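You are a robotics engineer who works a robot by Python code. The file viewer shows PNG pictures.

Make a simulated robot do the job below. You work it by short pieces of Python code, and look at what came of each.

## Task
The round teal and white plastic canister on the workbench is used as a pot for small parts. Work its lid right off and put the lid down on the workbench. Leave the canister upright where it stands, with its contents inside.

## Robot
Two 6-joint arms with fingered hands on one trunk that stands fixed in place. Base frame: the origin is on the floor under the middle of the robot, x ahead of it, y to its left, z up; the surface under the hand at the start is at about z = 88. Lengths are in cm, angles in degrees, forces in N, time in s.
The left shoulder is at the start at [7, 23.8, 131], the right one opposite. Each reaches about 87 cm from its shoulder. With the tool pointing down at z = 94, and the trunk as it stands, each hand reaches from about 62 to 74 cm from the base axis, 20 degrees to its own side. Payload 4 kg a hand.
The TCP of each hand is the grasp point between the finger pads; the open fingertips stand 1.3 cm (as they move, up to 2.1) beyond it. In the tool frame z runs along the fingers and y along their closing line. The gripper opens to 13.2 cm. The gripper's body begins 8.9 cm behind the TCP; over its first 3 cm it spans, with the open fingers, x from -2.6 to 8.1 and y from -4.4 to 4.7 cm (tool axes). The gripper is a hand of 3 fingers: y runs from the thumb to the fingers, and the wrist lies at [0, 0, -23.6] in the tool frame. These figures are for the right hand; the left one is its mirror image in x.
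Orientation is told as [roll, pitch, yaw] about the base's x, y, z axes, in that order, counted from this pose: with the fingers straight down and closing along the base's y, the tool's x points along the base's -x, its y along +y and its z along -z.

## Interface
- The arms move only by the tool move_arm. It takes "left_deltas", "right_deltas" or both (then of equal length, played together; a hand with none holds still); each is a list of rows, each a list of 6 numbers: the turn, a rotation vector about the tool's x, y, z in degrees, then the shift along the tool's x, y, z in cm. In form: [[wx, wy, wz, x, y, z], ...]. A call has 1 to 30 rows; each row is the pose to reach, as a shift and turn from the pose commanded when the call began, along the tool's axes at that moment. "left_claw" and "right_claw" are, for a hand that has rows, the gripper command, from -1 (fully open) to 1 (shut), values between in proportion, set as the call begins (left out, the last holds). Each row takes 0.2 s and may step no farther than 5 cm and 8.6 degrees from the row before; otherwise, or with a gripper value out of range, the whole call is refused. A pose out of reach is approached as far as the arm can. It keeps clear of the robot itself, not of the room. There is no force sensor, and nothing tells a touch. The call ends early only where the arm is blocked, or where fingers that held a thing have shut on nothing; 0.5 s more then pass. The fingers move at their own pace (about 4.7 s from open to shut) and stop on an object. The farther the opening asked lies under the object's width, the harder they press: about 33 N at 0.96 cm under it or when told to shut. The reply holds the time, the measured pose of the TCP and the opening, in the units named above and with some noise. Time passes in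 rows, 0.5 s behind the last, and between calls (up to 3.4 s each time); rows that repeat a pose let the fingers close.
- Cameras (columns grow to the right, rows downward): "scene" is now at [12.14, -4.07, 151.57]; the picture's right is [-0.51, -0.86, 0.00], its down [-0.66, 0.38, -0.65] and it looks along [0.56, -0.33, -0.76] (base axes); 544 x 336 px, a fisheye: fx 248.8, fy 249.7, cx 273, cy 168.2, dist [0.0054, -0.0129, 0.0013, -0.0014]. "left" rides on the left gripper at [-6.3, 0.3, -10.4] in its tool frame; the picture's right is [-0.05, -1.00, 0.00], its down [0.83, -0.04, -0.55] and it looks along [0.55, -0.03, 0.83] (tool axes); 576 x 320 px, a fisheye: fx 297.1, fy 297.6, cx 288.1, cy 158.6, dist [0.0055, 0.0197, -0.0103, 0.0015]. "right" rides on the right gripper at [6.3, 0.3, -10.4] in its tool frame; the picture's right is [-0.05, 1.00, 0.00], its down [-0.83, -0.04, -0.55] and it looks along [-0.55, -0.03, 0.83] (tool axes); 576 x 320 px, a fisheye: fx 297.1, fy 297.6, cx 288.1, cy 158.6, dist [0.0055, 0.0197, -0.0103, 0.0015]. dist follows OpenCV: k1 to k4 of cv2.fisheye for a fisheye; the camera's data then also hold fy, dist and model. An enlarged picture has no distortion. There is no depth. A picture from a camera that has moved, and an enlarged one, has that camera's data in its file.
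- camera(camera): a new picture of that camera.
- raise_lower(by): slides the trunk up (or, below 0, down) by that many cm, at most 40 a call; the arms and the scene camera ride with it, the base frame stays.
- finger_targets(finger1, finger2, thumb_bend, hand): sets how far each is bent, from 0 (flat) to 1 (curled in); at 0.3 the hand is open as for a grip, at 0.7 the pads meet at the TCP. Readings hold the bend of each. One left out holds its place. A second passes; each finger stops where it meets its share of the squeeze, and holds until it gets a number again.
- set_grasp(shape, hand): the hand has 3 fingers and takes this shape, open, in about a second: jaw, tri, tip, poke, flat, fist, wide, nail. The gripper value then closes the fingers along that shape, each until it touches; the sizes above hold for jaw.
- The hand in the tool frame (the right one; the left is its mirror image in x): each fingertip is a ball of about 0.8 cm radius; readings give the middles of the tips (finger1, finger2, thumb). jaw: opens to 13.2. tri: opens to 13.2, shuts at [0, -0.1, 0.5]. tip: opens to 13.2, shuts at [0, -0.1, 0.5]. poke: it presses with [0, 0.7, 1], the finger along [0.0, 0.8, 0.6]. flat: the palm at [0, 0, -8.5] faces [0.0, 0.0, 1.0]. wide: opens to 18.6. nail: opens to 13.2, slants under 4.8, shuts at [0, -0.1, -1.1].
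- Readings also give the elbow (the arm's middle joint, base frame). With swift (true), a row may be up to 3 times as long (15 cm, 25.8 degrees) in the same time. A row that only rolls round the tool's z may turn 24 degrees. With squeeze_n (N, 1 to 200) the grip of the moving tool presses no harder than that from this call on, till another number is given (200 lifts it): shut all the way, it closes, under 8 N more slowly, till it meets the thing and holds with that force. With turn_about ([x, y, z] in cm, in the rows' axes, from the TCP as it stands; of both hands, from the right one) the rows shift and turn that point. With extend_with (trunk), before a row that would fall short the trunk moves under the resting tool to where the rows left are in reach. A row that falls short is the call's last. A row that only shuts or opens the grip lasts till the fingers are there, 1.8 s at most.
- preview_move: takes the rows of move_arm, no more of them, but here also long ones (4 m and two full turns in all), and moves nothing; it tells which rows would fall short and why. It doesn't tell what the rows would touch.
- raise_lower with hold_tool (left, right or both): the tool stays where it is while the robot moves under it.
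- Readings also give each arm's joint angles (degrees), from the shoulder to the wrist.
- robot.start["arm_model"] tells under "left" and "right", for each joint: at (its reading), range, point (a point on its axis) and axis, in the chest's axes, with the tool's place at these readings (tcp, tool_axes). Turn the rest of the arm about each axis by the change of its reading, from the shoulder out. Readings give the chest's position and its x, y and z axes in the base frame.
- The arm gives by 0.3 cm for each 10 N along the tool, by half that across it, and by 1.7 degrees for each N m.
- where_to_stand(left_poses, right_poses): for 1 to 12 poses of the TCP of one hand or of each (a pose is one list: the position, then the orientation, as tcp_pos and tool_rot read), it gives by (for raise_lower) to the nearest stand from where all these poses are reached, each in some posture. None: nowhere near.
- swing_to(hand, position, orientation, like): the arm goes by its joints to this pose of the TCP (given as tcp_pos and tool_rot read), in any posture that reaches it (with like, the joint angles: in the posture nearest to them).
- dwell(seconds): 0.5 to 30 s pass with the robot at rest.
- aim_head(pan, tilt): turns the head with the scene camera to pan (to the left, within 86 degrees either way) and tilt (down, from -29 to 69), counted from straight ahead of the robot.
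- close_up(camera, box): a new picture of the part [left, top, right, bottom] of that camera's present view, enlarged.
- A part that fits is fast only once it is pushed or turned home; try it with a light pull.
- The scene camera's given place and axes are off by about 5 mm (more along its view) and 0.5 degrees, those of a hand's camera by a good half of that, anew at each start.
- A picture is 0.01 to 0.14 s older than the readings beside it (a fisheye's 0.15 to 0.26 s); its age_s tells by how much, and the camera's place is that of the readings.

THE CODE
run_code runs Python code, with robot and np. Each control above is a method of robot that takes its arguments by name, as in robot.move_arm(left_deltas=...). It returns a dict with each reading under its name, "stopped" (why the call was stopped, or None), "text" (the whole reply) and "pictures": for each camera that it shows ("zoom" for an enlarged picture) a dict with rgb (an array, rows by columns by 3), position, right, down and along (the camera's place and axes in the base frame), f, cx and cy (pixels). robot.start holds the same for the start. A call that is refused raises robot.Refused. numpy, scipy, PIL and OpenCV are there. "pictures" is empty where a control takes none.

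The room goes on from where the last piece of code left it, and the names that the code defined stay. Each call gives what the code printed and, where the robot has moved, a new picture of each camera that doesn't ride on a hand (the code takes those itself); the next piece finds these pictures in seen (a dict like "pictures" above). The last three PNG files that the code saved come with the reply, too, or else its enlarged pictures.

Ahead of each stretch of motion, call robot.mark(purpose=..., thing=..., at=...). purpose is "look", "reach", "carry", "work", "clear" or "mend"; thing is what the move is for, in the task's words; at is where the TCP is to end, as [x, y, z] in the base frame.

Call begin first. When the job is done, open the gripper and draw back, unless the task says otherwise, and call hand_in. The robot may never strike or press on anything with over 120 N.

Request:
begin()

```text
The code runs in /workdir/runs/start0.
time: 0.0
left_tcp_pos: [41.05, 36.19, 114.62]
left_tool_rot: [0.1, 0.0, 0.0]
left_width: 13.19
left_shape: jaw
left_bend: [0.3, 0.3, 0.3]
left_fingertips: [[-1.26, 7.4, 0.53], [1.21, 7.42, 0.48], [0.08, -7.57, 0.44]]
left_joint angles: [-11.5, 138.5, 0.0, 120.4, -50.7, 57.0, -66.5]
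left_elbow: [14.95, 45.3, 154.08]
right_tcp_pos: [35.38, -37.52, 120.26]
right_tool_rot: [0.0, 0.0, 0.0]
right_width: 13.19
right_shape: jaw
right_bend: [0.3, 0.3, 0.3]
right_fingertips: [[1.25, 7.41, 0.45], [-1.27, 7.46, 0.55], [-0.08, -7.47, 0.43]]
right_joint angles: [10.7, 119.2, 0.0, 126.4, -59.9, 82.1, 121.6]
right_elbow: [7.41, -51.86, 146.44]
trunk travel left (down, up): [-75.5, 18.5]
chest position: [0.19, 0.04, 130.98]
chest axes: [[1.0, 0.0004, -0.0017], [-0.0004, 1.0, 0.0002], [0.0017, -0.0002, 1.0]]
head pan, tilt: [-30.4, 49.4]
at 0 s; pictures: scene
```

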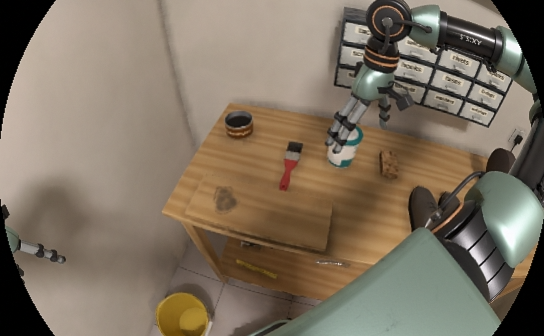

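```python
from PIL import Image
import json
s=robot.start
print(s.keys())
print({k:v for k,v in s['pictures']['scene'].items() if k!='rgb'})
print(s['arm_model'])
def save(p,name,sc=2):
    im=Image.fromarray(p['rgb']); im=im.resize((im.width*sc,im.height*sc),Image.LANCZOS); im.save(name)
save(s['pictures']['scene'],'s.png',3)
for c in ['left','right']:
    r=robot.camera(camera=c); p=r['pictures'][c]; print({k:v for k,v in p.items() if k!='rgb'}); save(p,c+'.png')
    globals()['p0_'+c]=p
```

```text
dict_keys(['stopped', 'text', 'time', 'left_tcp_pos', 'left_tool_rot', 'left_width', 'left_shape', 'left_bend', 'left_fingertips', 'left_joint angles', 'left_elbow', 'right_tcp_pos', 'right_tool_rot', 'right_width', 'right_shape', 'right_bend', 'right_fingertips', 'right_joint angles', 'right_elbow', 'trunk travel left (down, up)', 'chest position', 'chest axes', 'head pan, tilt', 'pictures', 'arm_model'])
{'position': array([ 12.14,  -4.07, 151.57]), 'right': array([-5.063e-01, -8.623e-01,  7.000e-04]), 'down': array([-0.656 ,  0.3847, -0.6494]), 'along': array([ 0.5597, -0.3293, -0.7605]), 'f': 248.8, 'cx': 273.0, 'cy': 168.2, 'fy': 249.7, 'dist': array([ 0.0054, -0.0129,  0.0013, -0.0014]), 'model': 'fisheye', 'age_s': 0.179}
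{'left': {'at': [-11.55, 138.49, 0.0, 120.35, -50.69, 57.05, -66.48], 'range': [[-66.0, 170.0], [-23.0, 147.0], [0.0, 0.0], [2.0, 144.0], [-164.0, 164.0], [-115.0, 115.0], [-172.0, 172.0]], 'point': [[6.78, 16.81, 0.05], [6.78, 23.79, 0.05], [8.21, 30.16, 7.11], [14.48, 45.04, 22.98], [24.12, 43.37, 19.1], [40.66, 36.18, 7.47], [40.67, 36.18, 1.97]], 'axis': [[0.0, -1.0, 0.0002], [0.9801, 0.0, -0.1986], [0.0, 0.0, 0.0], [-0.1316, 0.7487, -0.6497], [-0.7706, 0.335, 0.5421], [0.3991, 0.9169, 0.0007], [-0.0023, 0.0002, 1.0]], 'slides': [False, False, False, False, False, False, False], 'tcp': [40.71, 36.18, -16.16], 'tool_axes': [[-1.0, 0.0, -0.0023], [0.0, 1.0, -0.0002], [0.0023, -0.0002, -1.0]]}, 'right': {'at': [10.71, 119.24, 0.0, 126.45, -59.95, 82.15, 121.56], 'range': [[-66.0, 170.0], [-23.0, 147.0], [0.0, 0.0], [2.0, 144.0], [-164.0, 164.0], [-115.0, 115.0], [-172.0, 172.0]], 'point': [[6.78, -16.76, 0.06], [6.78, -23.74, 0.06], [5.9, -32.13, 4.67], [6.79, -51.71, 16.01], [16.84, -48.58, 16.14], [34.95, -37.46, 13.25], [34.97, -37.46, 7.75]], 'axis': [[0.0, -1.0, 0.0002], [-0.9823, 0.0, -0.1874], [0.0, 0.0, 0.0], [-0.1635, 0.4886, 0.857], [0.8445, 0.5184, -0.1344], [-0.5233, 0.8522, -0.0014], [0.0026, 0.0, -1.0]], 'slides': [False, False, False, False, False, False, False], 'tcp': [35.01, -37.46, -10.38], 'tool_axes': [[-1.0, 0.0002, -0.0026], [0.0002, 1.0, 0.0], [0.0026, 0.0, -1.0]]}}
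{'position': array([ 47.42,  36.56, 125.08]), 'right': array([ 5.350e-02, -9.985e-01, -5.000e-04]), 'down': array([-0.8306, -0.0448,  0.555 ]), 'along': array([-0.5543, -0.0293, -0.8319]), 'f': 297.1, 'cx': 288.1, 'cy': 158.6, 'fy': 297.6, 'dist': array([ 0.0055,  0.0197, -0.0103,  0.0015]), 'model': 'fisheye', 'age_s': 0.217}
{'position': array([ 29.33, -37.22, 130.62]), 'right': array([ 5.290e-02,  9.986e-01, -4.000e-04]), 'down': array([ 0.831 , -0.0438,  0.5546]), 'along': array([ 0.5537, -0.0297, -0.8321]), 'f': 297.1, 'cx': 288.1, 'cy': 158.6, 'fy': 297.6, 'dist': array([ 0.0055,  0.0197, -0.0103,  0.0015]), 'model': 'fisheye', 'age_s': 0.214}
at 0 s; pictures: s.png, left.png, right.png
```

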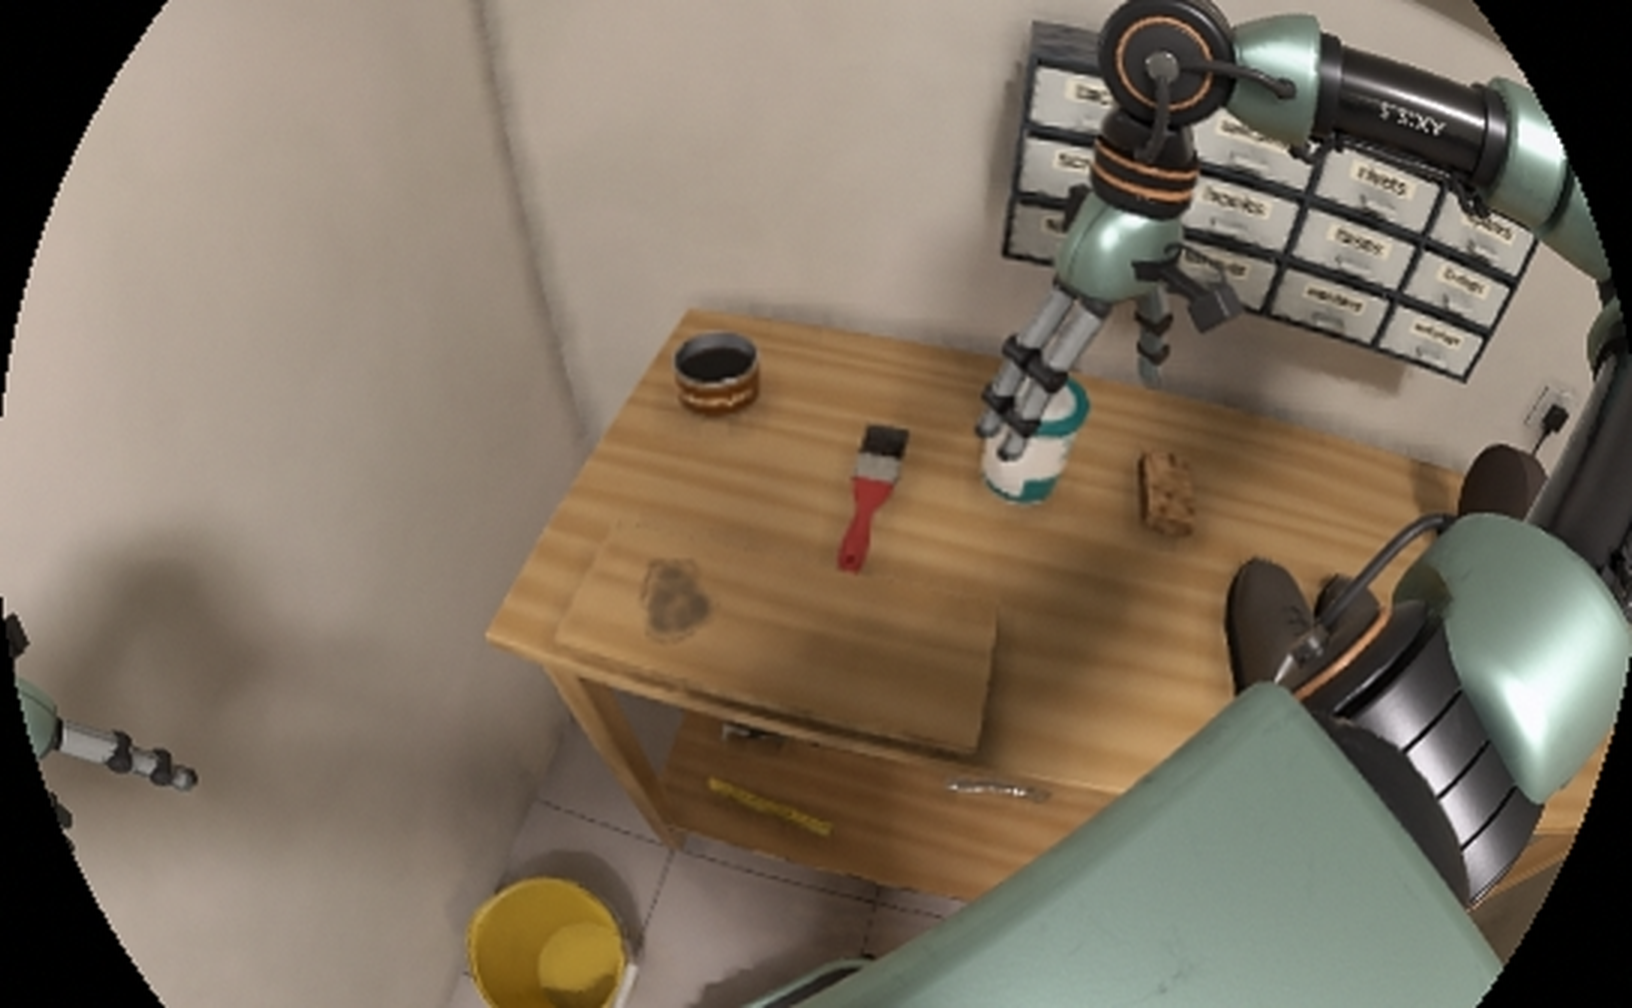

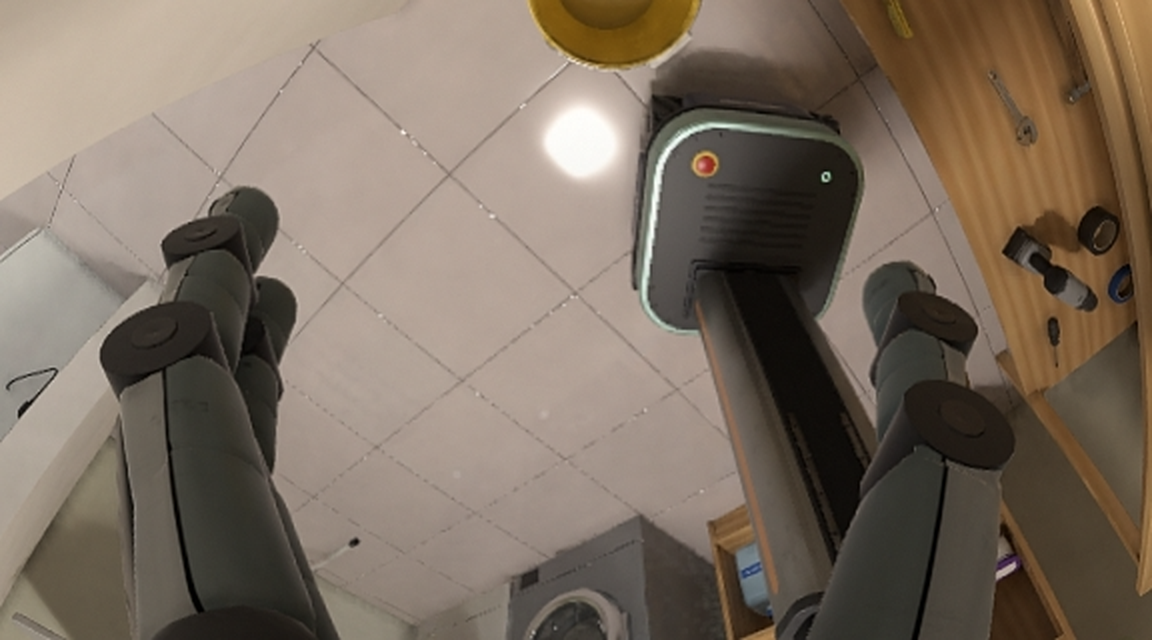

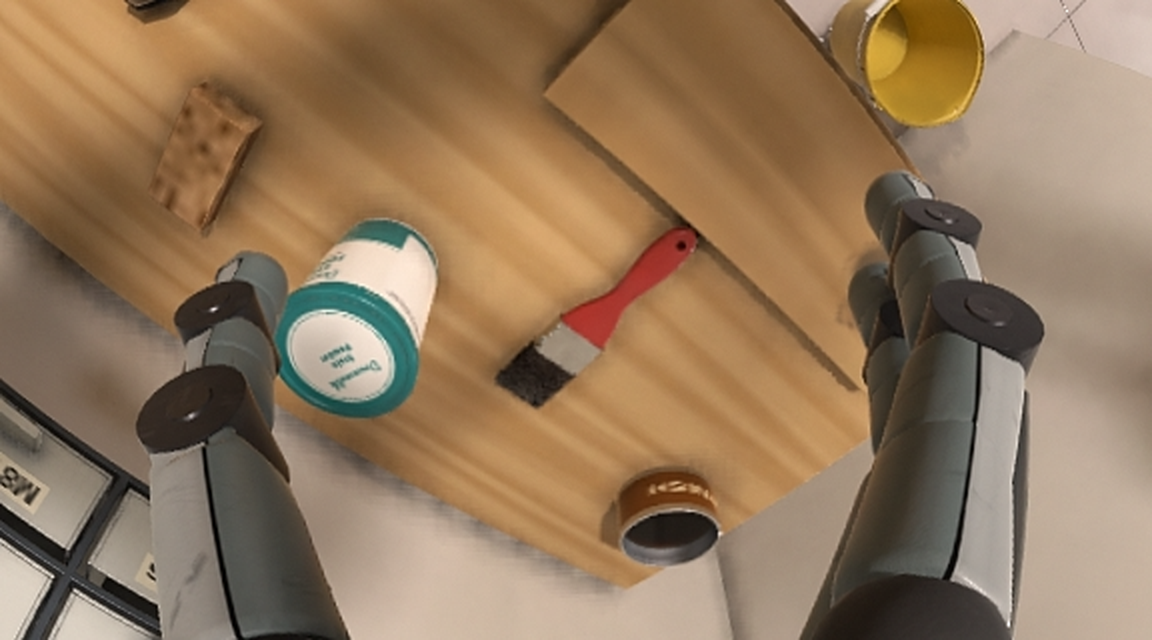

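```python
r=robot.close_up(camera='right',box=[115,95,245,225]); z1=r['pictures']['zoom']; print({k:v for k,v in z1.items() if k!='rgb'}, z1['rgb'].shape); save(z1,'z1.png',2)
r=robot.close_up(camera='scene',box=[310,110,380,180]); z2=r['pictures']['zoom']; print({k:v for k,v in z2.items() if k!='rgb'}, z2['rgb'].shape); save(z2,'z2.png',2)
```

```text
{'position': array([ 29.33, -37.22, 130.62]), 'right': array([ 5.290e-02,  9.986e-01, -4.000e-04]), 'down': array([ 0.831 , -0.0438,  0.5546]), 'along': array([ 0.5537, -0.0297, -0.8321]), 'f': 1102.9, 'cx': 736.9, 'cy': 281.6, 'age_s': 0.214} (576, 576, 3)
{'position': array([ 12.14,  -4.07, 151.57]), 'right': array([-5.063e-01, -8.623e-01,  7.000e-04]), 'down': array([-0.656 ,  0.3847, -0.6494]), 'along': array([ 0.5597, -0.3293, -0.7605]), 'f': 1710.9, 'cx': -256.3, 'cy': 445.7, 'age_s': 0.179} (544, 544, 3)
at 0 s; pictures: z1.png, z2.png
```

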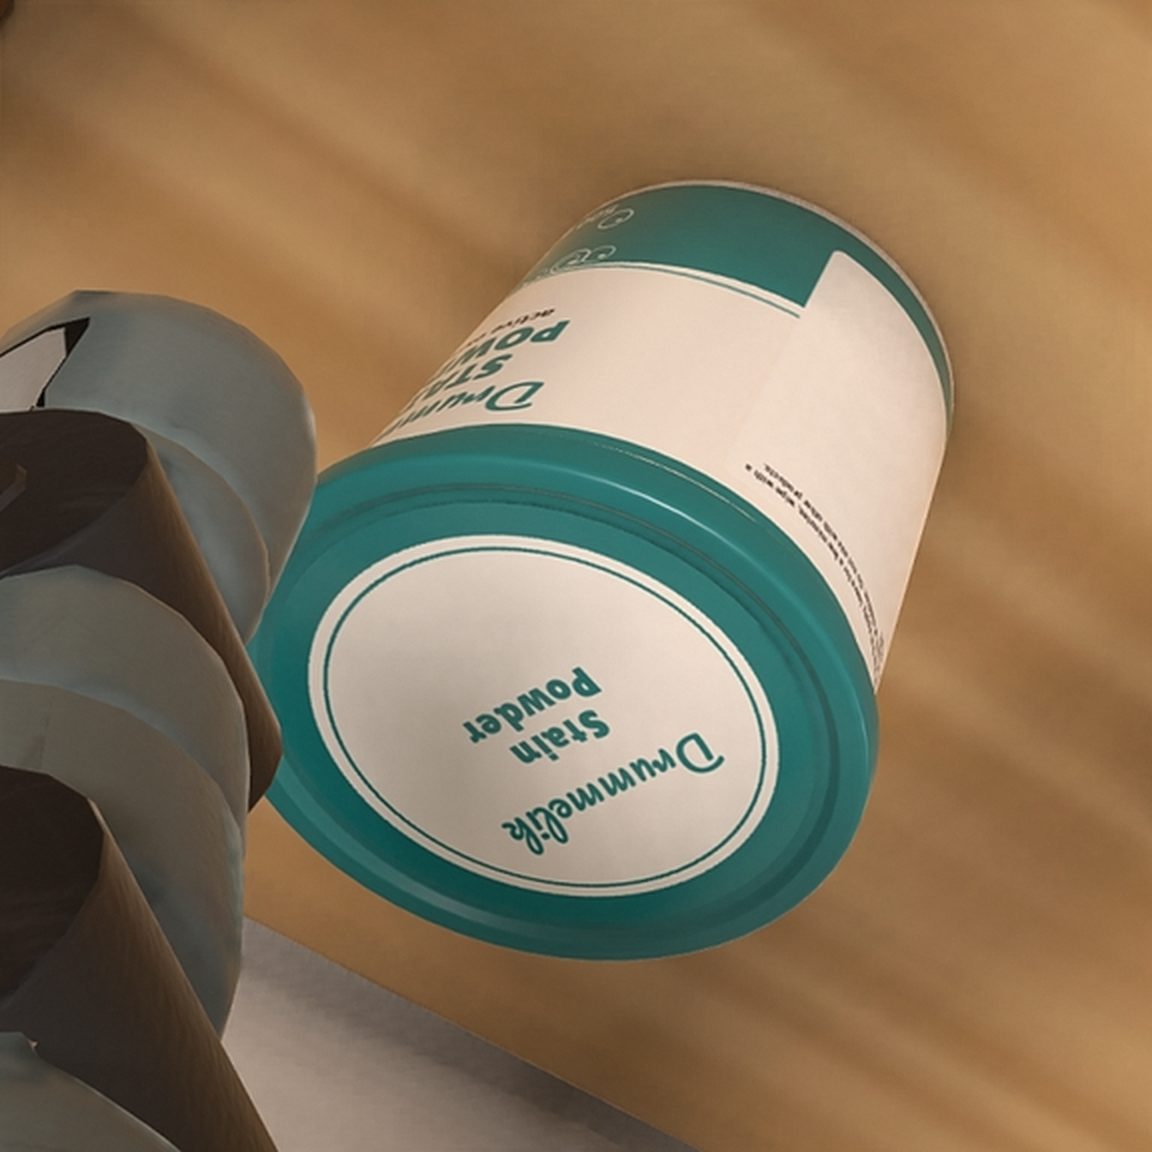

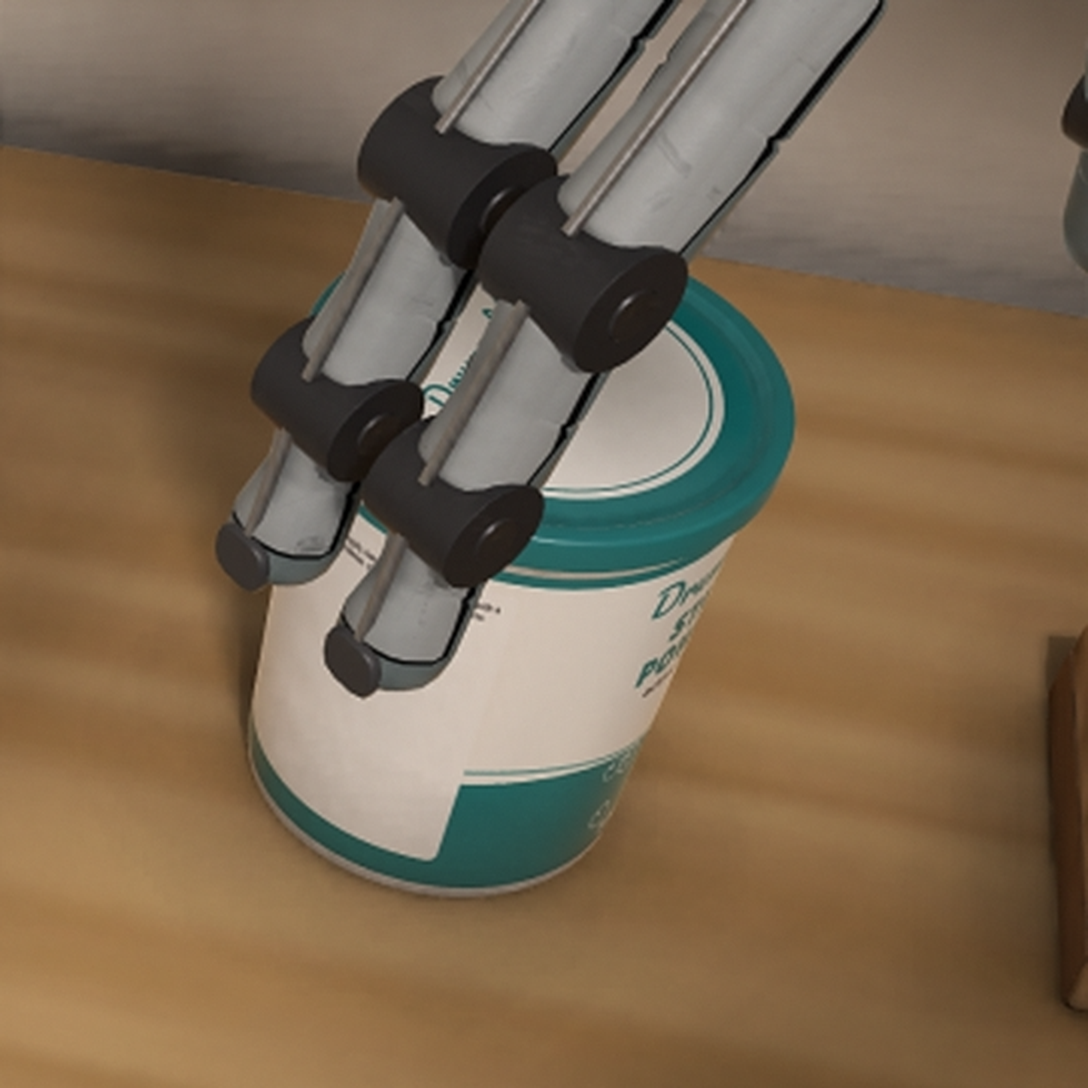

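```python
import cv2
from scipy.optimize import least_squares
from scipy.spatial.transform import Rotation as Rot
np.set_printoptions(precision=2,suppress=True)
def ray(p,u,v):
    fy=p.get('fy',p['f'])
    x=(u-p['cx'])/p['f']; y=(v-p['cy'])/fy
    if p.get('model')=='fisheye':
        td=np.hypot(x,y); t=td; k=p['dist']
        for _ in range(20): t=td/(1+k[0]*t**2+k[1]*t**4+k[2]*t**6+k[3]*t**8)
        s_=np.sin(t)/max(td,1e-9); d=x*s_*p['right']+y*s_*p['down']+np.cos(t)*p['along']
    else: d=x*p['right']+y*p['down']+p['along']
    return np.array(p['position'],float), d/np.linalg.norm(d)
def proj(p,P):
    P=np.atleast_2d(P)-p['position']; X=P@p['right'];Y=P@p['down'];Z=P@p['along']; fy=p.get('fy',p['f'])
    if p.get('model')=='fisheye':
        r=np.hypot(X,Y); t=np.arctan2(r,Z);k=p['dist']; td=t*(1+k[0]*t**2+k[1]*t**4+k[2]*t**6+k[3]*t**8)
        return np.c_[p['cx']+p['f']*td*X/r,p['cy']+fy*td*Y/r]
    return np.c_[p['cx']+p['f']*X/Z,p['cy']+fy*Y/Z]
def onz(p,u,v,z):
    o,d=ray(p,u,v); return o+d*(z-o[2])/d[2]
def tri(*rs):
    A=np.zeros((3,3));b=np.zeros(3)
    for o,d in rs:
        M=np.eye(3)-np.outer(d,d);A+=M;b+=M@o
    P=np.linalg.solve(A,b); return P,[round(float(np.linalg.norm(np.cross(P-o,d))),2) for o,d in rs]
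h=lambda a:(a+0.5)/2-0.5
for a,b in [((838,251),(436,860)),((806,306),(460,786)),((748,467),(498,608)),((800,317),(465,773))]:
    print(tri(ray(z1,h(a[0]),h(a[1])),ray(z2,h(b[0]),h(b[1]))))
def circ(P):
    P=np.array(P)[:,:2]; r=least_squares(lambda c:np.hypot(*(P-c[:2]).T)-c[2],[*P.mean(0),4]); return r.x,round(np.abs(r.fun).max(),2)
b1=[(600,205),(650,187),(710,181),(780,194),(850,230),(900,277),(940,337),(955,395)]
b2=[(250,750),(263,795),(300,840),(350,873),(410,893),(470,898),(530,888),(580,858)]
l1=[(308,670),(340,595),(410,547),(490,534),(600,557),(700,618),(765,700),(779,765),(750,842),(680,887),(600,897),(500,874),(400,817),(330,740)]
l2=[(672,322),(708,360),(724,405),(710,445),(670,478),(610,497),(560,499)]
for z in [87,87.5,88,88.5,89]:
    print(z,circ([onz(z1,h(u),h(v),z) for u,v in b1]),circ([onz(z2,h(u),h(v),z) for u,v in b2]))
for z in [99,100,101,102,103]:
    print(z,circ([onz(z1,h(u),h(v),z) for u,v in l1]),circ([onz(z2,h(u),h(v),z) for u,v in l2]))
sc=robot.start['pictures']['scene']
for n,(u,v) in dict(c1=(487,634),c2=(690,311),back=(1460,470),front=(1110,795),brush_h=(850,570),brush_b=(886,428),tin=(717,395),cork=(1168,500),board1=(996,600),board2=(975,752),board3=(556,642),board4=(618,522),shoe=(1260,570)).items():
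    print(n,onz(sc,u/3,v/3,88))
```

```text
(array([ 47.99, -51.51,  89.02]), [0.51, 0.51])
(array([ 47.86, -51.39,  91.86]), [0.47, 0.47])
(array([ 47.76, -50.7 ,  98.2 ]), [0.43, 0.43])
(array([ 47.83, -51.37,  92.37]), [0.48, 0.48])
87 (array([ 52.52, -55.06,   4.82]), np.float64(0.05)) (array([ 51.19, -55.04,   4.55]), np.float64(0.01))
87.5 (array([ 52.26, -54.86,   4.76]), np.float64(0.05)) (array([ 50.89, -54.64,   4.51]), np.float64(0.01))
88 (array([ 51.99, -54.65,   4.71]), np.float64(0.05)) (array([ 50.59, -54.25,   4.48]), np.float64(0.01))
88.5 (array([ 51.73, -54.45,   4.65]), np.float64(0.05)) (array([ 50.29, -53.85,   4.44]), np.float64(0.01))
89 (array([ 51.46, -54.24,   4.6 ]), np.float64(0.05)) (array([ 49.98, -53.46,   4.4 ]), np.float64(0.01))
99 (array([ 53.01, -55.27,   4.1 ]), np.float64(0.16)) (array([ 51.92, -55.83,   4.03]), np.float64(0.05))
100 (array([ 52.26, -54.7 ,   3.97]), np.float64(0.15)) (array([ 51.16, -54.85,   3.95]), np.float64(0.04))
101 (array([ 51.51, -54.13,   3.84]), np.float64(0.15)) (array([ 50.4 , -53.86,   3.88]), np.float64(0.04))
102 (array([ 50.76, -53.55,   3.71]), np.float64(0.14)) (array([ 49.65, -52.88,   3.8 ]), np.float64(0.04))
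103 (array([ 50.01, -52.98,   3.58]), np.float64(0.14)) (array([ 48.89, -51.89,   3.72]), np.float64(0.04))
c1 [61.2   7.31 88.  ]
c2 [101.47 -34.17  88.  ]
back [  13.06 -124.23   88.  ]
front [ 15.59 -36.91  88.  ]
brush_h [ 49.56 -29.86  88.  ]
brush_b [ 65.43 -45.01  88.  ]
tin [ 81.72 -29.61  88.  ]
cork [ 38.09 -68.57  88.  ]
board1 [ 38.55 -40.83  88.  ]
board2 [ 26.32 -28.9   88.  ]
board3 [56.67  0.65 88.  ]
board4 [ 68.15 -10.8   88.  ]
shoe [ 24.01 -71.22  88.  ]
at 0 s; pictures: none, as the robot has not moved
```

```python
R0=np.diag([-1.,1,-1])
def Rm(rpy): return Rot.from_euler('xyz',rpy,degrees=True).as_matrix()@R0
def rpy(R): return Rot.from_matrix(R@R0.T).as_euler('xyz',degrees=True)
def frame(z,y):
    z=np.array(z,float);z/=np.linalg.norm(z);y=np.array(y,float);y-=z*(y@z);y/=np.linalg.norm(y);return np.c_[np.cross(y,z),y,z]
for P,zd in [([51.5,-54.3,94],[0.5,-0.87,0]),([48,-18,96],[0,-1,-0.1]),([48,-14,96],[0,-1,-0.1])]:
    try: print(P,robot.where_to_stand(left_poses=[P+list(map(float,rpy(frame(zd,[1,0,0]))))])['text'])
    except Exception as e: print(P,e)
r=robot.close_up(camera='scene',box=[325,0,525,140]); z3=r['pictures']['zoom']; save(z3,'z3.png',2)
r=robot.close_up(camera='right',box=[0,170,150,320]); z4=r['pictures']['zoom']; save(z4,'z4.png',2)
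r=robot.close_up(camera='scene',box=[335,122,369,156]); z5=r['pictures']['zoom']; save(z5,'z5.png',2)
```

```text
solution.py:74: UserWarning: Gimbal lock detected. Setting third angle to zero since it is not possible to uniquely determine all angles.
[51.5, -54.3, 94] by: None
[48, -18, 96] by: -70.0
[48, -14, 96] by: -60.0
at 0 s; pictures: scene, z3.png, z4.png, z5.png
```

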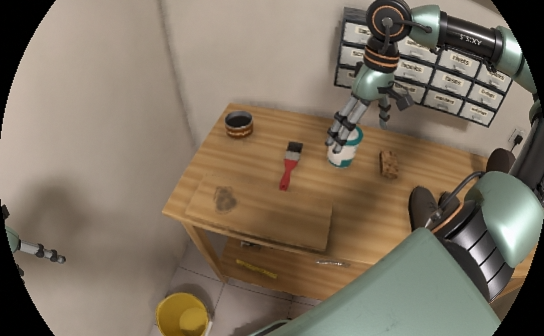

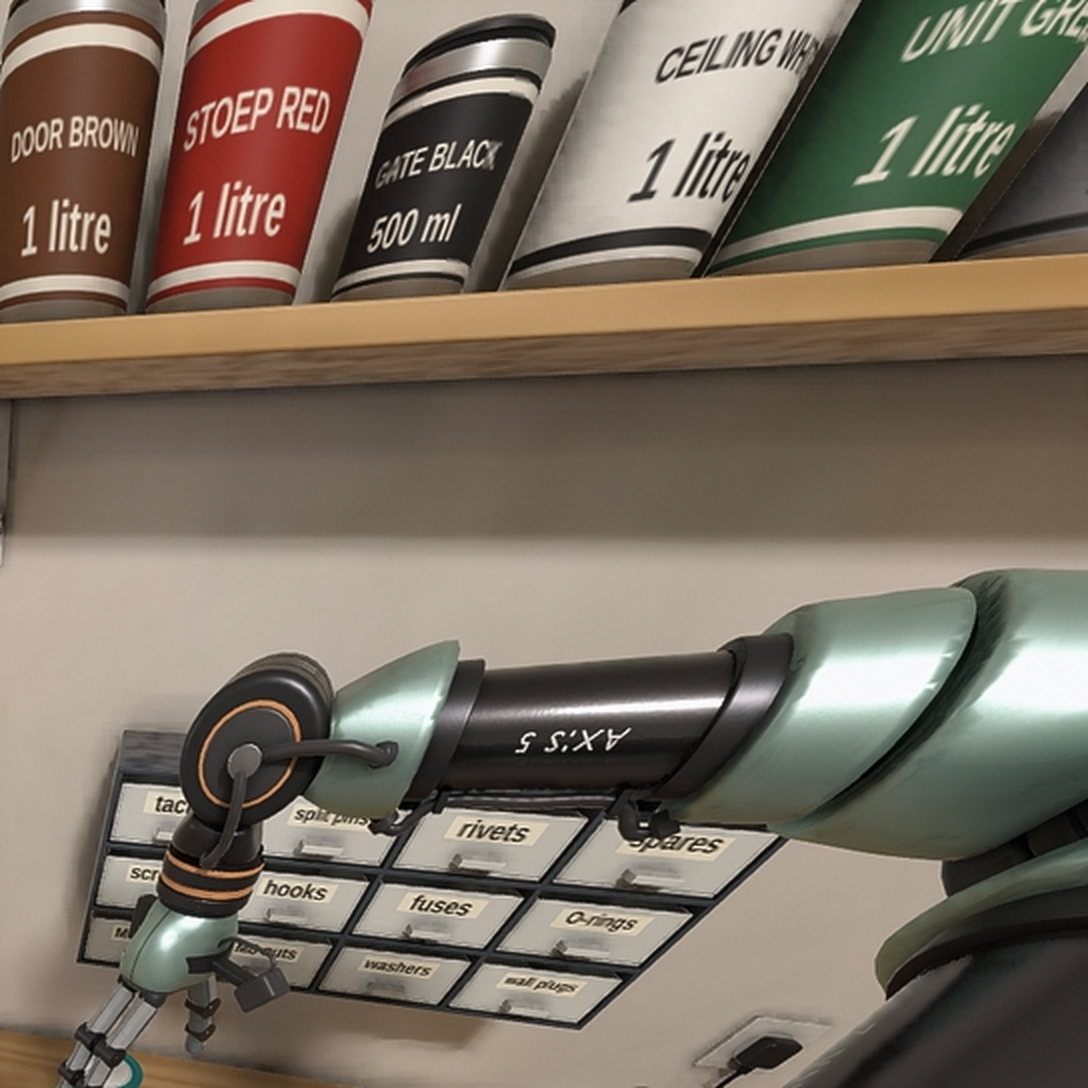

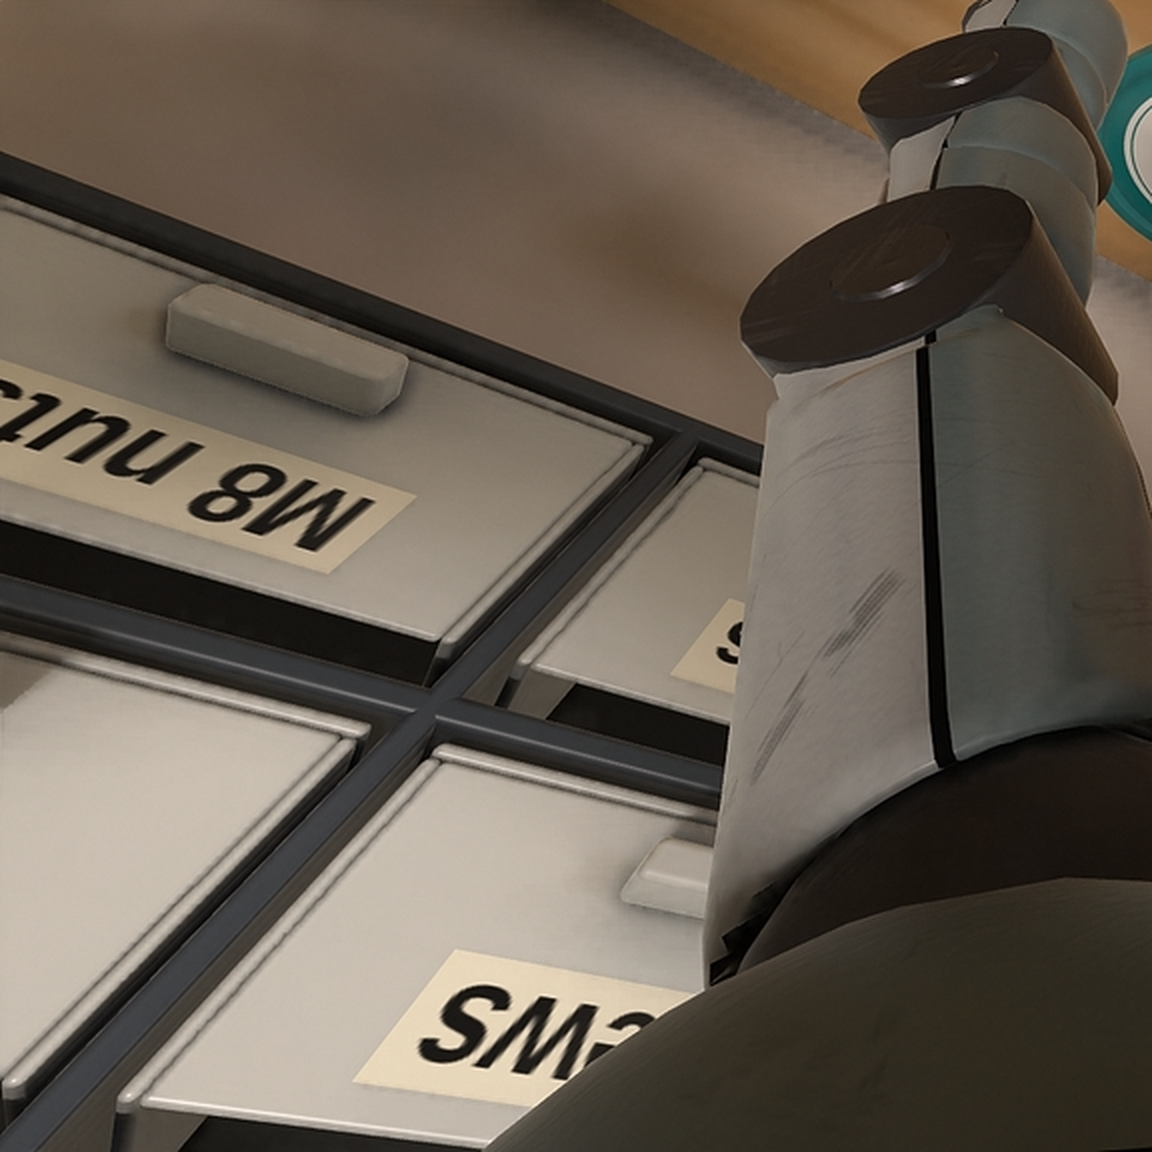

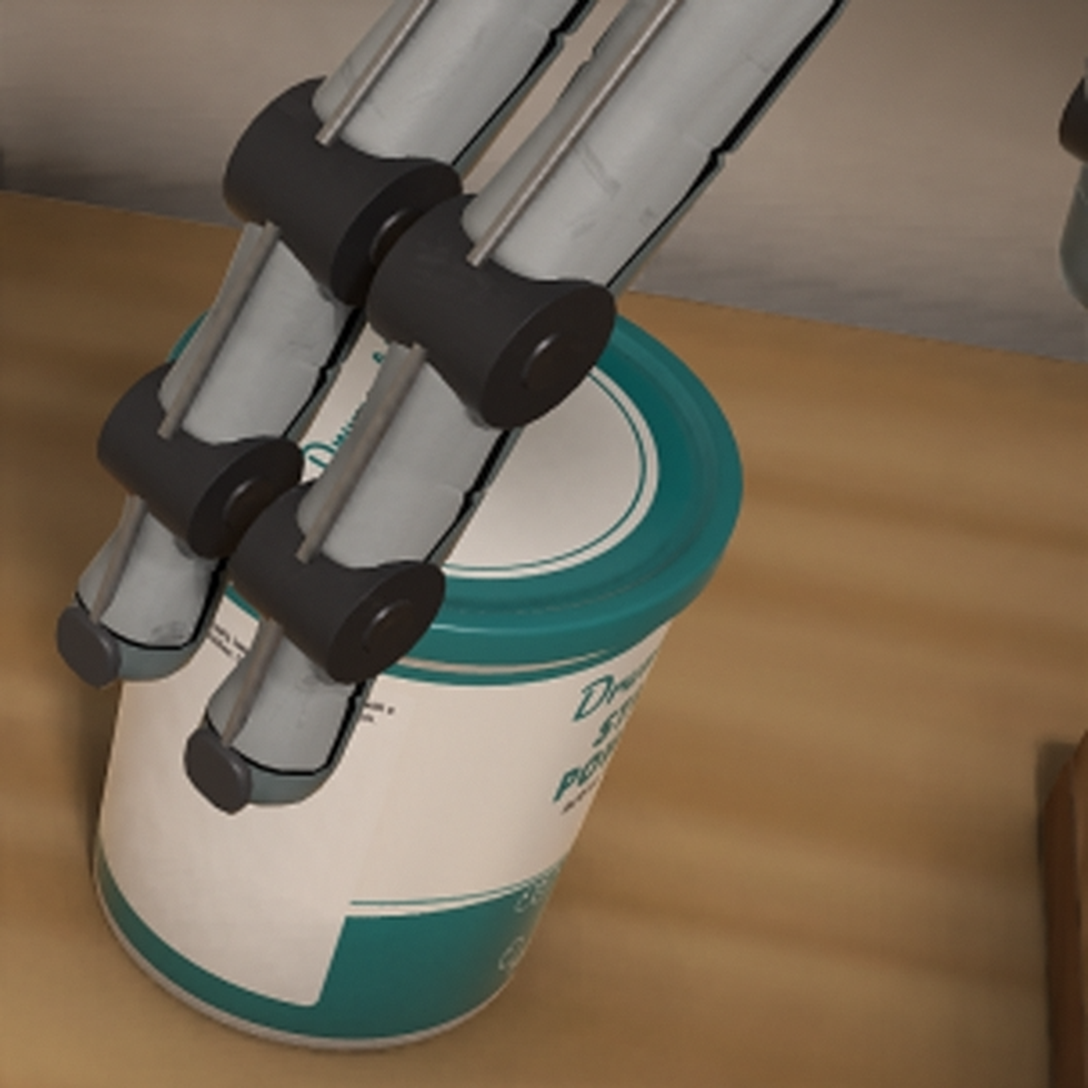

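```python
n=np.array([0.713,-0.701,0]); C=np.array([51.6,-54.3,0])
for a,b in [((108,440),(277,953)),((465,1025),(135,873))]:
    P,e=tri(ray(z4,h(a[0]),h(a[1])),ray(z3,h(b[0]),h(b[1]))); print(P,e,(P-C)@n)
def onplane(p,u,v,dist):
    o,d=ray(p,u,v); return o+d*((dist-(o-C)@n)/(d@n))
print('cab corners',[onplane(z3,h(u),h(v),12) for u,v in [(78,960),(113,770),(580,1028),(785,835)]])
print('shelf back',[onplane(z3,h(u),h(v),23) for u,v in [(0,398),(1080,355)]])
print('shelf front',[[onplane(z3,h(u),h(v),dd) for u,v in [(0,370),(1080,305)]] for dd in (3,6,9)])
# lid fit
lo1=[(330,466),(380,441),(440,427),(510,423),(580,433),(650,453),(720,484),(780,530),(830,588),(862,650)] # skirt lower edge
hi1=[(275,808),(330,860),(400,906),(480,940),(560,958),(630,961),(700,951),(770,922),(830,870),(862,810)] # top far edge
hl1=[(610,474),(680,497),(750,538)]
lo5=[(410,660),(470,669),(530,666),(600,651),(660,626),(700,595)]
hi5=[(620,317),(670,350),(715,400),(738,450)]
hl5=[(440,627),(490,630),(530,627)]
for z in [100,100.5,101,101.5,102]:
    print(z,'lo',circ([onz(z1,h(u),h(v),z) for u,v in lo1]),'hi',circ([onz(z1,h(u),h(v),z) for u,v in hi1]))
def fit(p,pb,b,l,lo,hi,hl,zt):
    def f(x):
        cx,cy,rb,zl,rl,zlo,R,zhi=x; rr=lambda q,pts,z:np.array([np.hypot(*(onz(q,h(u),h(v),z)[:2]-[cx,cy])) for u,v in pts])
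        return np.r_[rr(pb,b,zt)-rb,rr(pb,l,zl)-rl,rr(p,lo,zlo)-R,rr(p,hi,zhi)-(R-.05),rr(p,hl,zhi)-(R-.1)]
    r=least_squares(f,[51.5,-54.3,4.6,101,3.9,100,5.3,101.3]); return r.x,np.abs(r.fun).max()
for zt in (87.5,88,88.5):
    print(zt,fit(z1,z1,b1,l1,lo1,hi1,hl1,zt)); print(zt,fit(z5,z2,b2,l2,lo5,hi5,hl5,zt))
```

```text
[ 43.43 -68.53 118.29] [0.69, 0.69] 4.149059999437654
[ 61.27 -65.76 122.32] [2.47, 2.47] 14.928522043559717
cab corners [array([ 64.25, -58.55, 109.71]), array([ 64.72, -58.07, 133.21]), array([  19.26, -104.31,  109.22]), array([  19.71, -103.85,  131.89])]
shelf back [array([ 84.68, -53.47, 159.24]), array([  29.64, -109.45,  159.42])]
shelf front [[array([ 67.95, -41.95, 158.63]), array([ 26.94, -83.66, 159.16])], [array([ 70.47, -43.67, 158.95]), array([ 27.61, -87.26, 159.5 ])], [array([ 72.99, -45.38, 159.27]), array([ 28.28, -90.86, 159.85])]]
100 lo (array([ 51.42, -54.11,   5.27]), np.float64(0.05)) hi (array([ 52.31, -54.8 ,   5.58]), np.float64(0.02))
100.5 lo (array([ 51.06, -53.83,   5.19]), np.float64(0.05)) hi (array([ 51.94, -54.51,   5.49]), np.float64(0.02))
101 lo (array([ 50.7 , -53.55,   5.1 ]), np.float64(0.05)) hi (array([ 51.56, -54.22,   5.4 ]), np.float64(0.02))
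101.5 lo (array([ 50.34, -53.28,   5.01]), np.float64(0.05)) hi (array([ 51.18, -53.94,   5.31]), np.float64(0.02))
102 lo (array([ 49.98, -53.  ,   4.93]), np.float64(0.05)) hi (array([ 50.81, -53.65,   5.22]), np.float64(0.02))
87.5 (array([ 52.31, -54.79,   4.77,  99.9 ,   3.98,  99.17,   5.73,  99.87]), np.float64(0.1702729618821226))
87.5 (array([ 50.9 , -54.62,   4.5 , 100.26,   3.88,  99.48,   5.44, 100.34]), np.float64(0.07138859410489662))
88 (array([ 52.05, -54.58,   4.71, 100.25,   3.93,  99.54,   5.66, 100.23]), np.float64(0.16829404603376785))
88 (array([ 50.6 , -54.23,   4.47, 100.66,   3.85,  99.89,   5.39, 100.74]), np.float64(0.07088192177031338))
88.5 (array([ 51.78, -54.38,   4.66, 100.61,   3.89,  99.9 ,   5.6 , 100.59]), np.float64(0.16631513352563676))
88.5 (array([ 50.3 , -53.83,   4.43, 101.06,   3.82, 100.3 ,   5.35, 101.14]), np.float64(0.07037521498793087))
at 0 s; pictures: none, as the robot has not moved
```

```python
for dd in (4,6,8,10,12,14):
    A=onplane(z4,h(690),h(435),dd);B=onplane(z4,h(430),h(705),dd)
    M=onplane(z4,h(345),h(525),dd);U=onplane(z4,h(108),h(440),dd)
    a=onplane(z3,h(441),h(1008),dd);b=onplane(z3,h(482),h(955),dd);c=onplane(z3,h(532),h(891),dd)
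    m=onplane(z3,h(235),h(947),dd);u=onplane(z3,h(277),h(953),dd)
    print(dd,'hand',A,B,np.round(np.linalg.norm(A-B),2),np.round(np.linalg.norm(M-U),2),U,'| scene',a[2].round(2),b[2].round(2),np.round(np.linalg.norm(a-c)/2,2),np.round(np.linalg.norm(m-u),2),u)
print('bench back edge (hand cam)',[(onz(p0_right,h(u),h(v),88),round((onz(p0_right,h(u),h(v),88)-C)@n,1)) for u,v in [(0,200),(165,332),(300,420),(627,587)]])
# arm model
def fk(side,q):
    m=robot.start['arm_model'][side]; T=np.eye(4); pts=[]
    for i in range(7):
        a=np.array(m['axis'][i]);p=np.array(m['point'][i]); pts.append(T[:3,:3]@p+T[:3,3])
        if np.linalg.norm(a)>0:
            R=Rot.from_rotvec(a/np.linalg.norm(a)*np.radians(q[i]-m['at'][i])).as_matrix(); S=np.eye(4);S[:3,:3]=R;S[:3,3]=p-R@p; T=T@S
    return T[:3,:3]@np.array(m['tcp'])+T[:3,3], T[:3,:3]@np.array(m['tool_axes']).T, np.array(pts)
def ik(side,P,R,q0=None,cz=131.):
    m=robot.start['arm_model'][side]; ch=np.array([0.19,0.04,cz]); idx=[0,1,3,4,5,6]; rg=np.array(m['range'])[idx]
    q0=np.array(m['at'] if q0 is None else q0,float)
    def f(x):
        q=np.zeros(7);q[idx]=x;p,r,_=fk(side,q); return np.r_[p+ch-P,20*Rot.from_matrix(r@R.T).as_rotvec()]
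    r=least_squares(f,np.clip(q0[idx],rg[:,0]+.1,rg[:,1]-.1),bounds=(rg[:,0],rg[:,1])); q=np.zeros(7);q[idx]=r.x
    return q,round(float(np.linalg.norm(r.fun)),2),fk(side,q)[2][3]+ch
for yaw in (-45,0,45):
    print(yaw,ik('right',np.array([51.7,-54.4,100.5]),Rm([0,0,yaw])))
```

```text
4 hand [ 49.07 -62.58 114.58] [ 49.06 -62.59 121.  ] 6.42 3.86 [ 43.88 -67.86 118.43] | scene 113.98 120.76 6.84 4.78 [ 42.85 -68.91 118.26]
6 hand [ 50.31 -64.17 113.57] [ 50.3  -64.18 120.4 ] 6.83 4.11 [ 44.8  -69.78 117.67] | scene 112.86 119.84 7.04 4.92 [ 43.76 -70.84 117.27]
8 hand [ 51.55 -65.76 112.56] [ 51.54 -65.77 119.79] 7.23 4.35 [ 45.71 -71.7  116.9 ] | scene 111.74 118.93 7.24 5.07 [ 44.67 -72.76 116.28]
10 hand [ 52.79 -67.36 111.56] [ 52.78 -67.36 119.19] 7.63 4.59 [ 46.62 -73.63 116.14] | scene 110.63 118.01 7.45 5.21 [ 45.58 -74.69 115.29]
12 hand [ 54.03 -68.95 110.55] [ 54.02 -68.96 118.58] 8.04 4.83 [ 47.54 -75.55 115.37] | scene 109.51 117.1 7.65 5.35 [ 46.49 -76.61 114.3 ]
14 hand [ 55.27 -70.54 109.54] [ 55.26 -70.55 117.98] 8.44 5.08 [ 48.45 -77.47 114.61] | scene 108.39 116.19 7.85 5.49 [ 47.4  -78.54 113.31]
bench back edge (hand cam) [(array([ 39.28, -99.82,  88.  ]), np.float64(23.1)), (array([ 57.22, -81.78,  88.  ]), np.float64(23.3)), (array([ 69.26, -69.05,  88.  ]), np.float64(22.9)), (array([102.27, -34.2 ,  88.  ]), np.float64(22.0))]
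-45 (array([-53.42, 135.96,   0.  ,  72.96, -32.74,  50.13, 119.59]), 0.0, array([ 27.24, -45.98, 142.42]))
0 (array([-53.42, 135.96,   0.  ,  72.96, -32.73,  50.13,  74.6 ]), 0.0, array([ 27.25, -45.98, 142.42]))
45 (array([-53.41, 135.96,   0.  ,  72.98, -32.74,  50.12,  29.61]), 0.0, array([ 27.24, -45.98, 142.43]))
at 0 s; pictures: none, as the robot has not moved
```

```python
n=np.array([1,-1,0])/np.sqrt(2); t=np.array([1,1,0])/np.sqrt(2); ez=np.array([0,0,1.])
cmd={'right':[np.array(s['right_tcp_pos'],float),Rm(s['right_tool_rot'])],'left':[np.array(s['left_tcp_pos'],float),Rm(s['left_tool_rot'])]}
def rows_of(side,poses):
    P0,Rc=cmd[side]
    return [[*map(float,np.degrees(Rot.from_matrix(Rc.T@R).as_rotvec())),*map(float,Rc.T@(P-P0))] for P,R in poses]
def line(A,B,N,ease=True):
    out=[];rv=Rot.from_matrix(A[1].T@B[1]).as_rotvec()
    for i in range(1,N+1):
        u=i/N; u=u*u*(3-2*u) if ease else u
        out.append((A[0]+(B[0]-A[0])*u,A[1]@Rot.from_rotvec(rv*u).as_matrix()))
    return out
def show(r,side='right'):
    print('t',r['time'],'stopped',r['stopped'],{k[len(side)+1:]:r[k] for k in r if k.startswith(side+'_')},'chest',r.get('chest position'))
def go(side,poses,**kw):
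    global last
    r=robot.move_arm(**{side+'_deltas':rows_of(side,poses)},**kw); cmd[side]=[poses[-1][0].copy(),poses[-1][1].copy()]; last=r; show(r,side)
    print('cmd',cmd[side][0],rpy(cmd[side][1]))
    if r['stopped']: print(r['text'])
    return r
def Rlean(a): a=np.radians(a); return frame(n*np.sin(a)-ez*np.cos(a),t)
Rh=Rlean(10); Ph=np.array([51.7,-54.4,100.8])-7*Rh[:,2]
path=line(cmd['right'],(Ph,Rh),10)
pv=robot.preview_move(right_deltas=rows_of('right',path)); print(pv['text'])
print(Ph,rpy(Rh),ik('right',Ph,Rh))
```

```text
every row is in reach
right fingertips at the last pose, as now bent (base frame): [[55.2, -47.5, 107.2], [56.9, -49.2, 107.6], [45.5, -58.9, 107.5]]
[ 50.84 -53.54 107.69] [  0. -10. -45.] (array([-32.71, 129.25,   0.  ,  90.48, -60.22,  50.39, 140.91]), 0.0, array([ 20.43, -48.52, 146.53]))
at 0 s; pictures: scene
```

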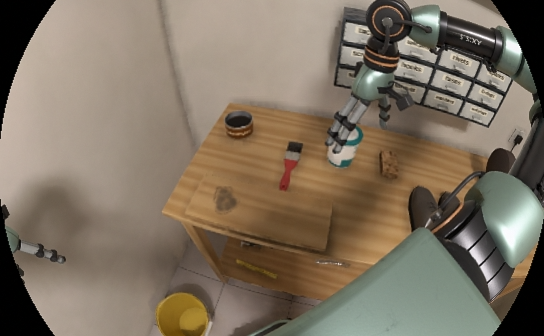

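```python
robot.mark(purpose='reach',thing='lid of the teal and white canister',at=[51.7,-54.4,100.8])
r=go('right',path)
p1=robot.camera(camera='right')['pictures']['right']; save(p1,'r1.png',2)
y1=robot.close_up(camera='right',box=[178,0,398,200])['pictures']['zoom']; save(y1,'y1.png',2)
y2=robot.close_up(camera='scene',box=[310,100,385,175])['pictures']['zoom']; save(y2,'y2.png',2)
for p in (y1,y2): print({k:v for k,v in p.items() if k!='rgb'},p['rgb'].shape)
```

```text
t 3.1 stopped None {'tcp_pos': [50.48, -53.4, 107.96], 'tool_rot': [0.1, -9.9, -45.2], 'width': 13.19, 'shape': 'jaw', 'bend': [0.3, 0.3, 0.3], 'fingertips': [[1.25, 7.41, 0.45], [-1.27, 7.46, 0.55], [-0.08, -7.47, 0.43]], 'joint angles': [-30.7, 128.0, 0.0, 91.9, -62.0, 51.5, 142.2], 'elbow': [19.73, -48.96, 146.22]} chest [0.3, -0.12, 131.0]
cmd [ 50.84 -53.54 107.69] [  0. -10. -45.]
{'position': array([ 45.47, -47.51, 117.2 ]), 'right': array([0.74, 0.67, 0.01]), 'down': array([ 0.48, -0.54,  0.69]), 'along': array([ 0.47, -0.51, -0.72]), 'f': 670.1, 'cx': 288.1, 'cy': 446.0, 'age_s': 0.222} (576, 576, 3)
{'position': array([ 12.21,  -4.09, 151.56]), 'right': array([-0.51, -0.86,  0.  ]), 'down': array([-0.66,  0.39, -0.65]), 'along': array([ 0.56, -0.33, -0.76]), 'f': 1567.0, 'cx': -234.7, 'cy': 485.2, 'age_s': 0.187} (544, 544, 3)
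at 3 s; pictures: scene, r1.png, y1.png, y2.png
```

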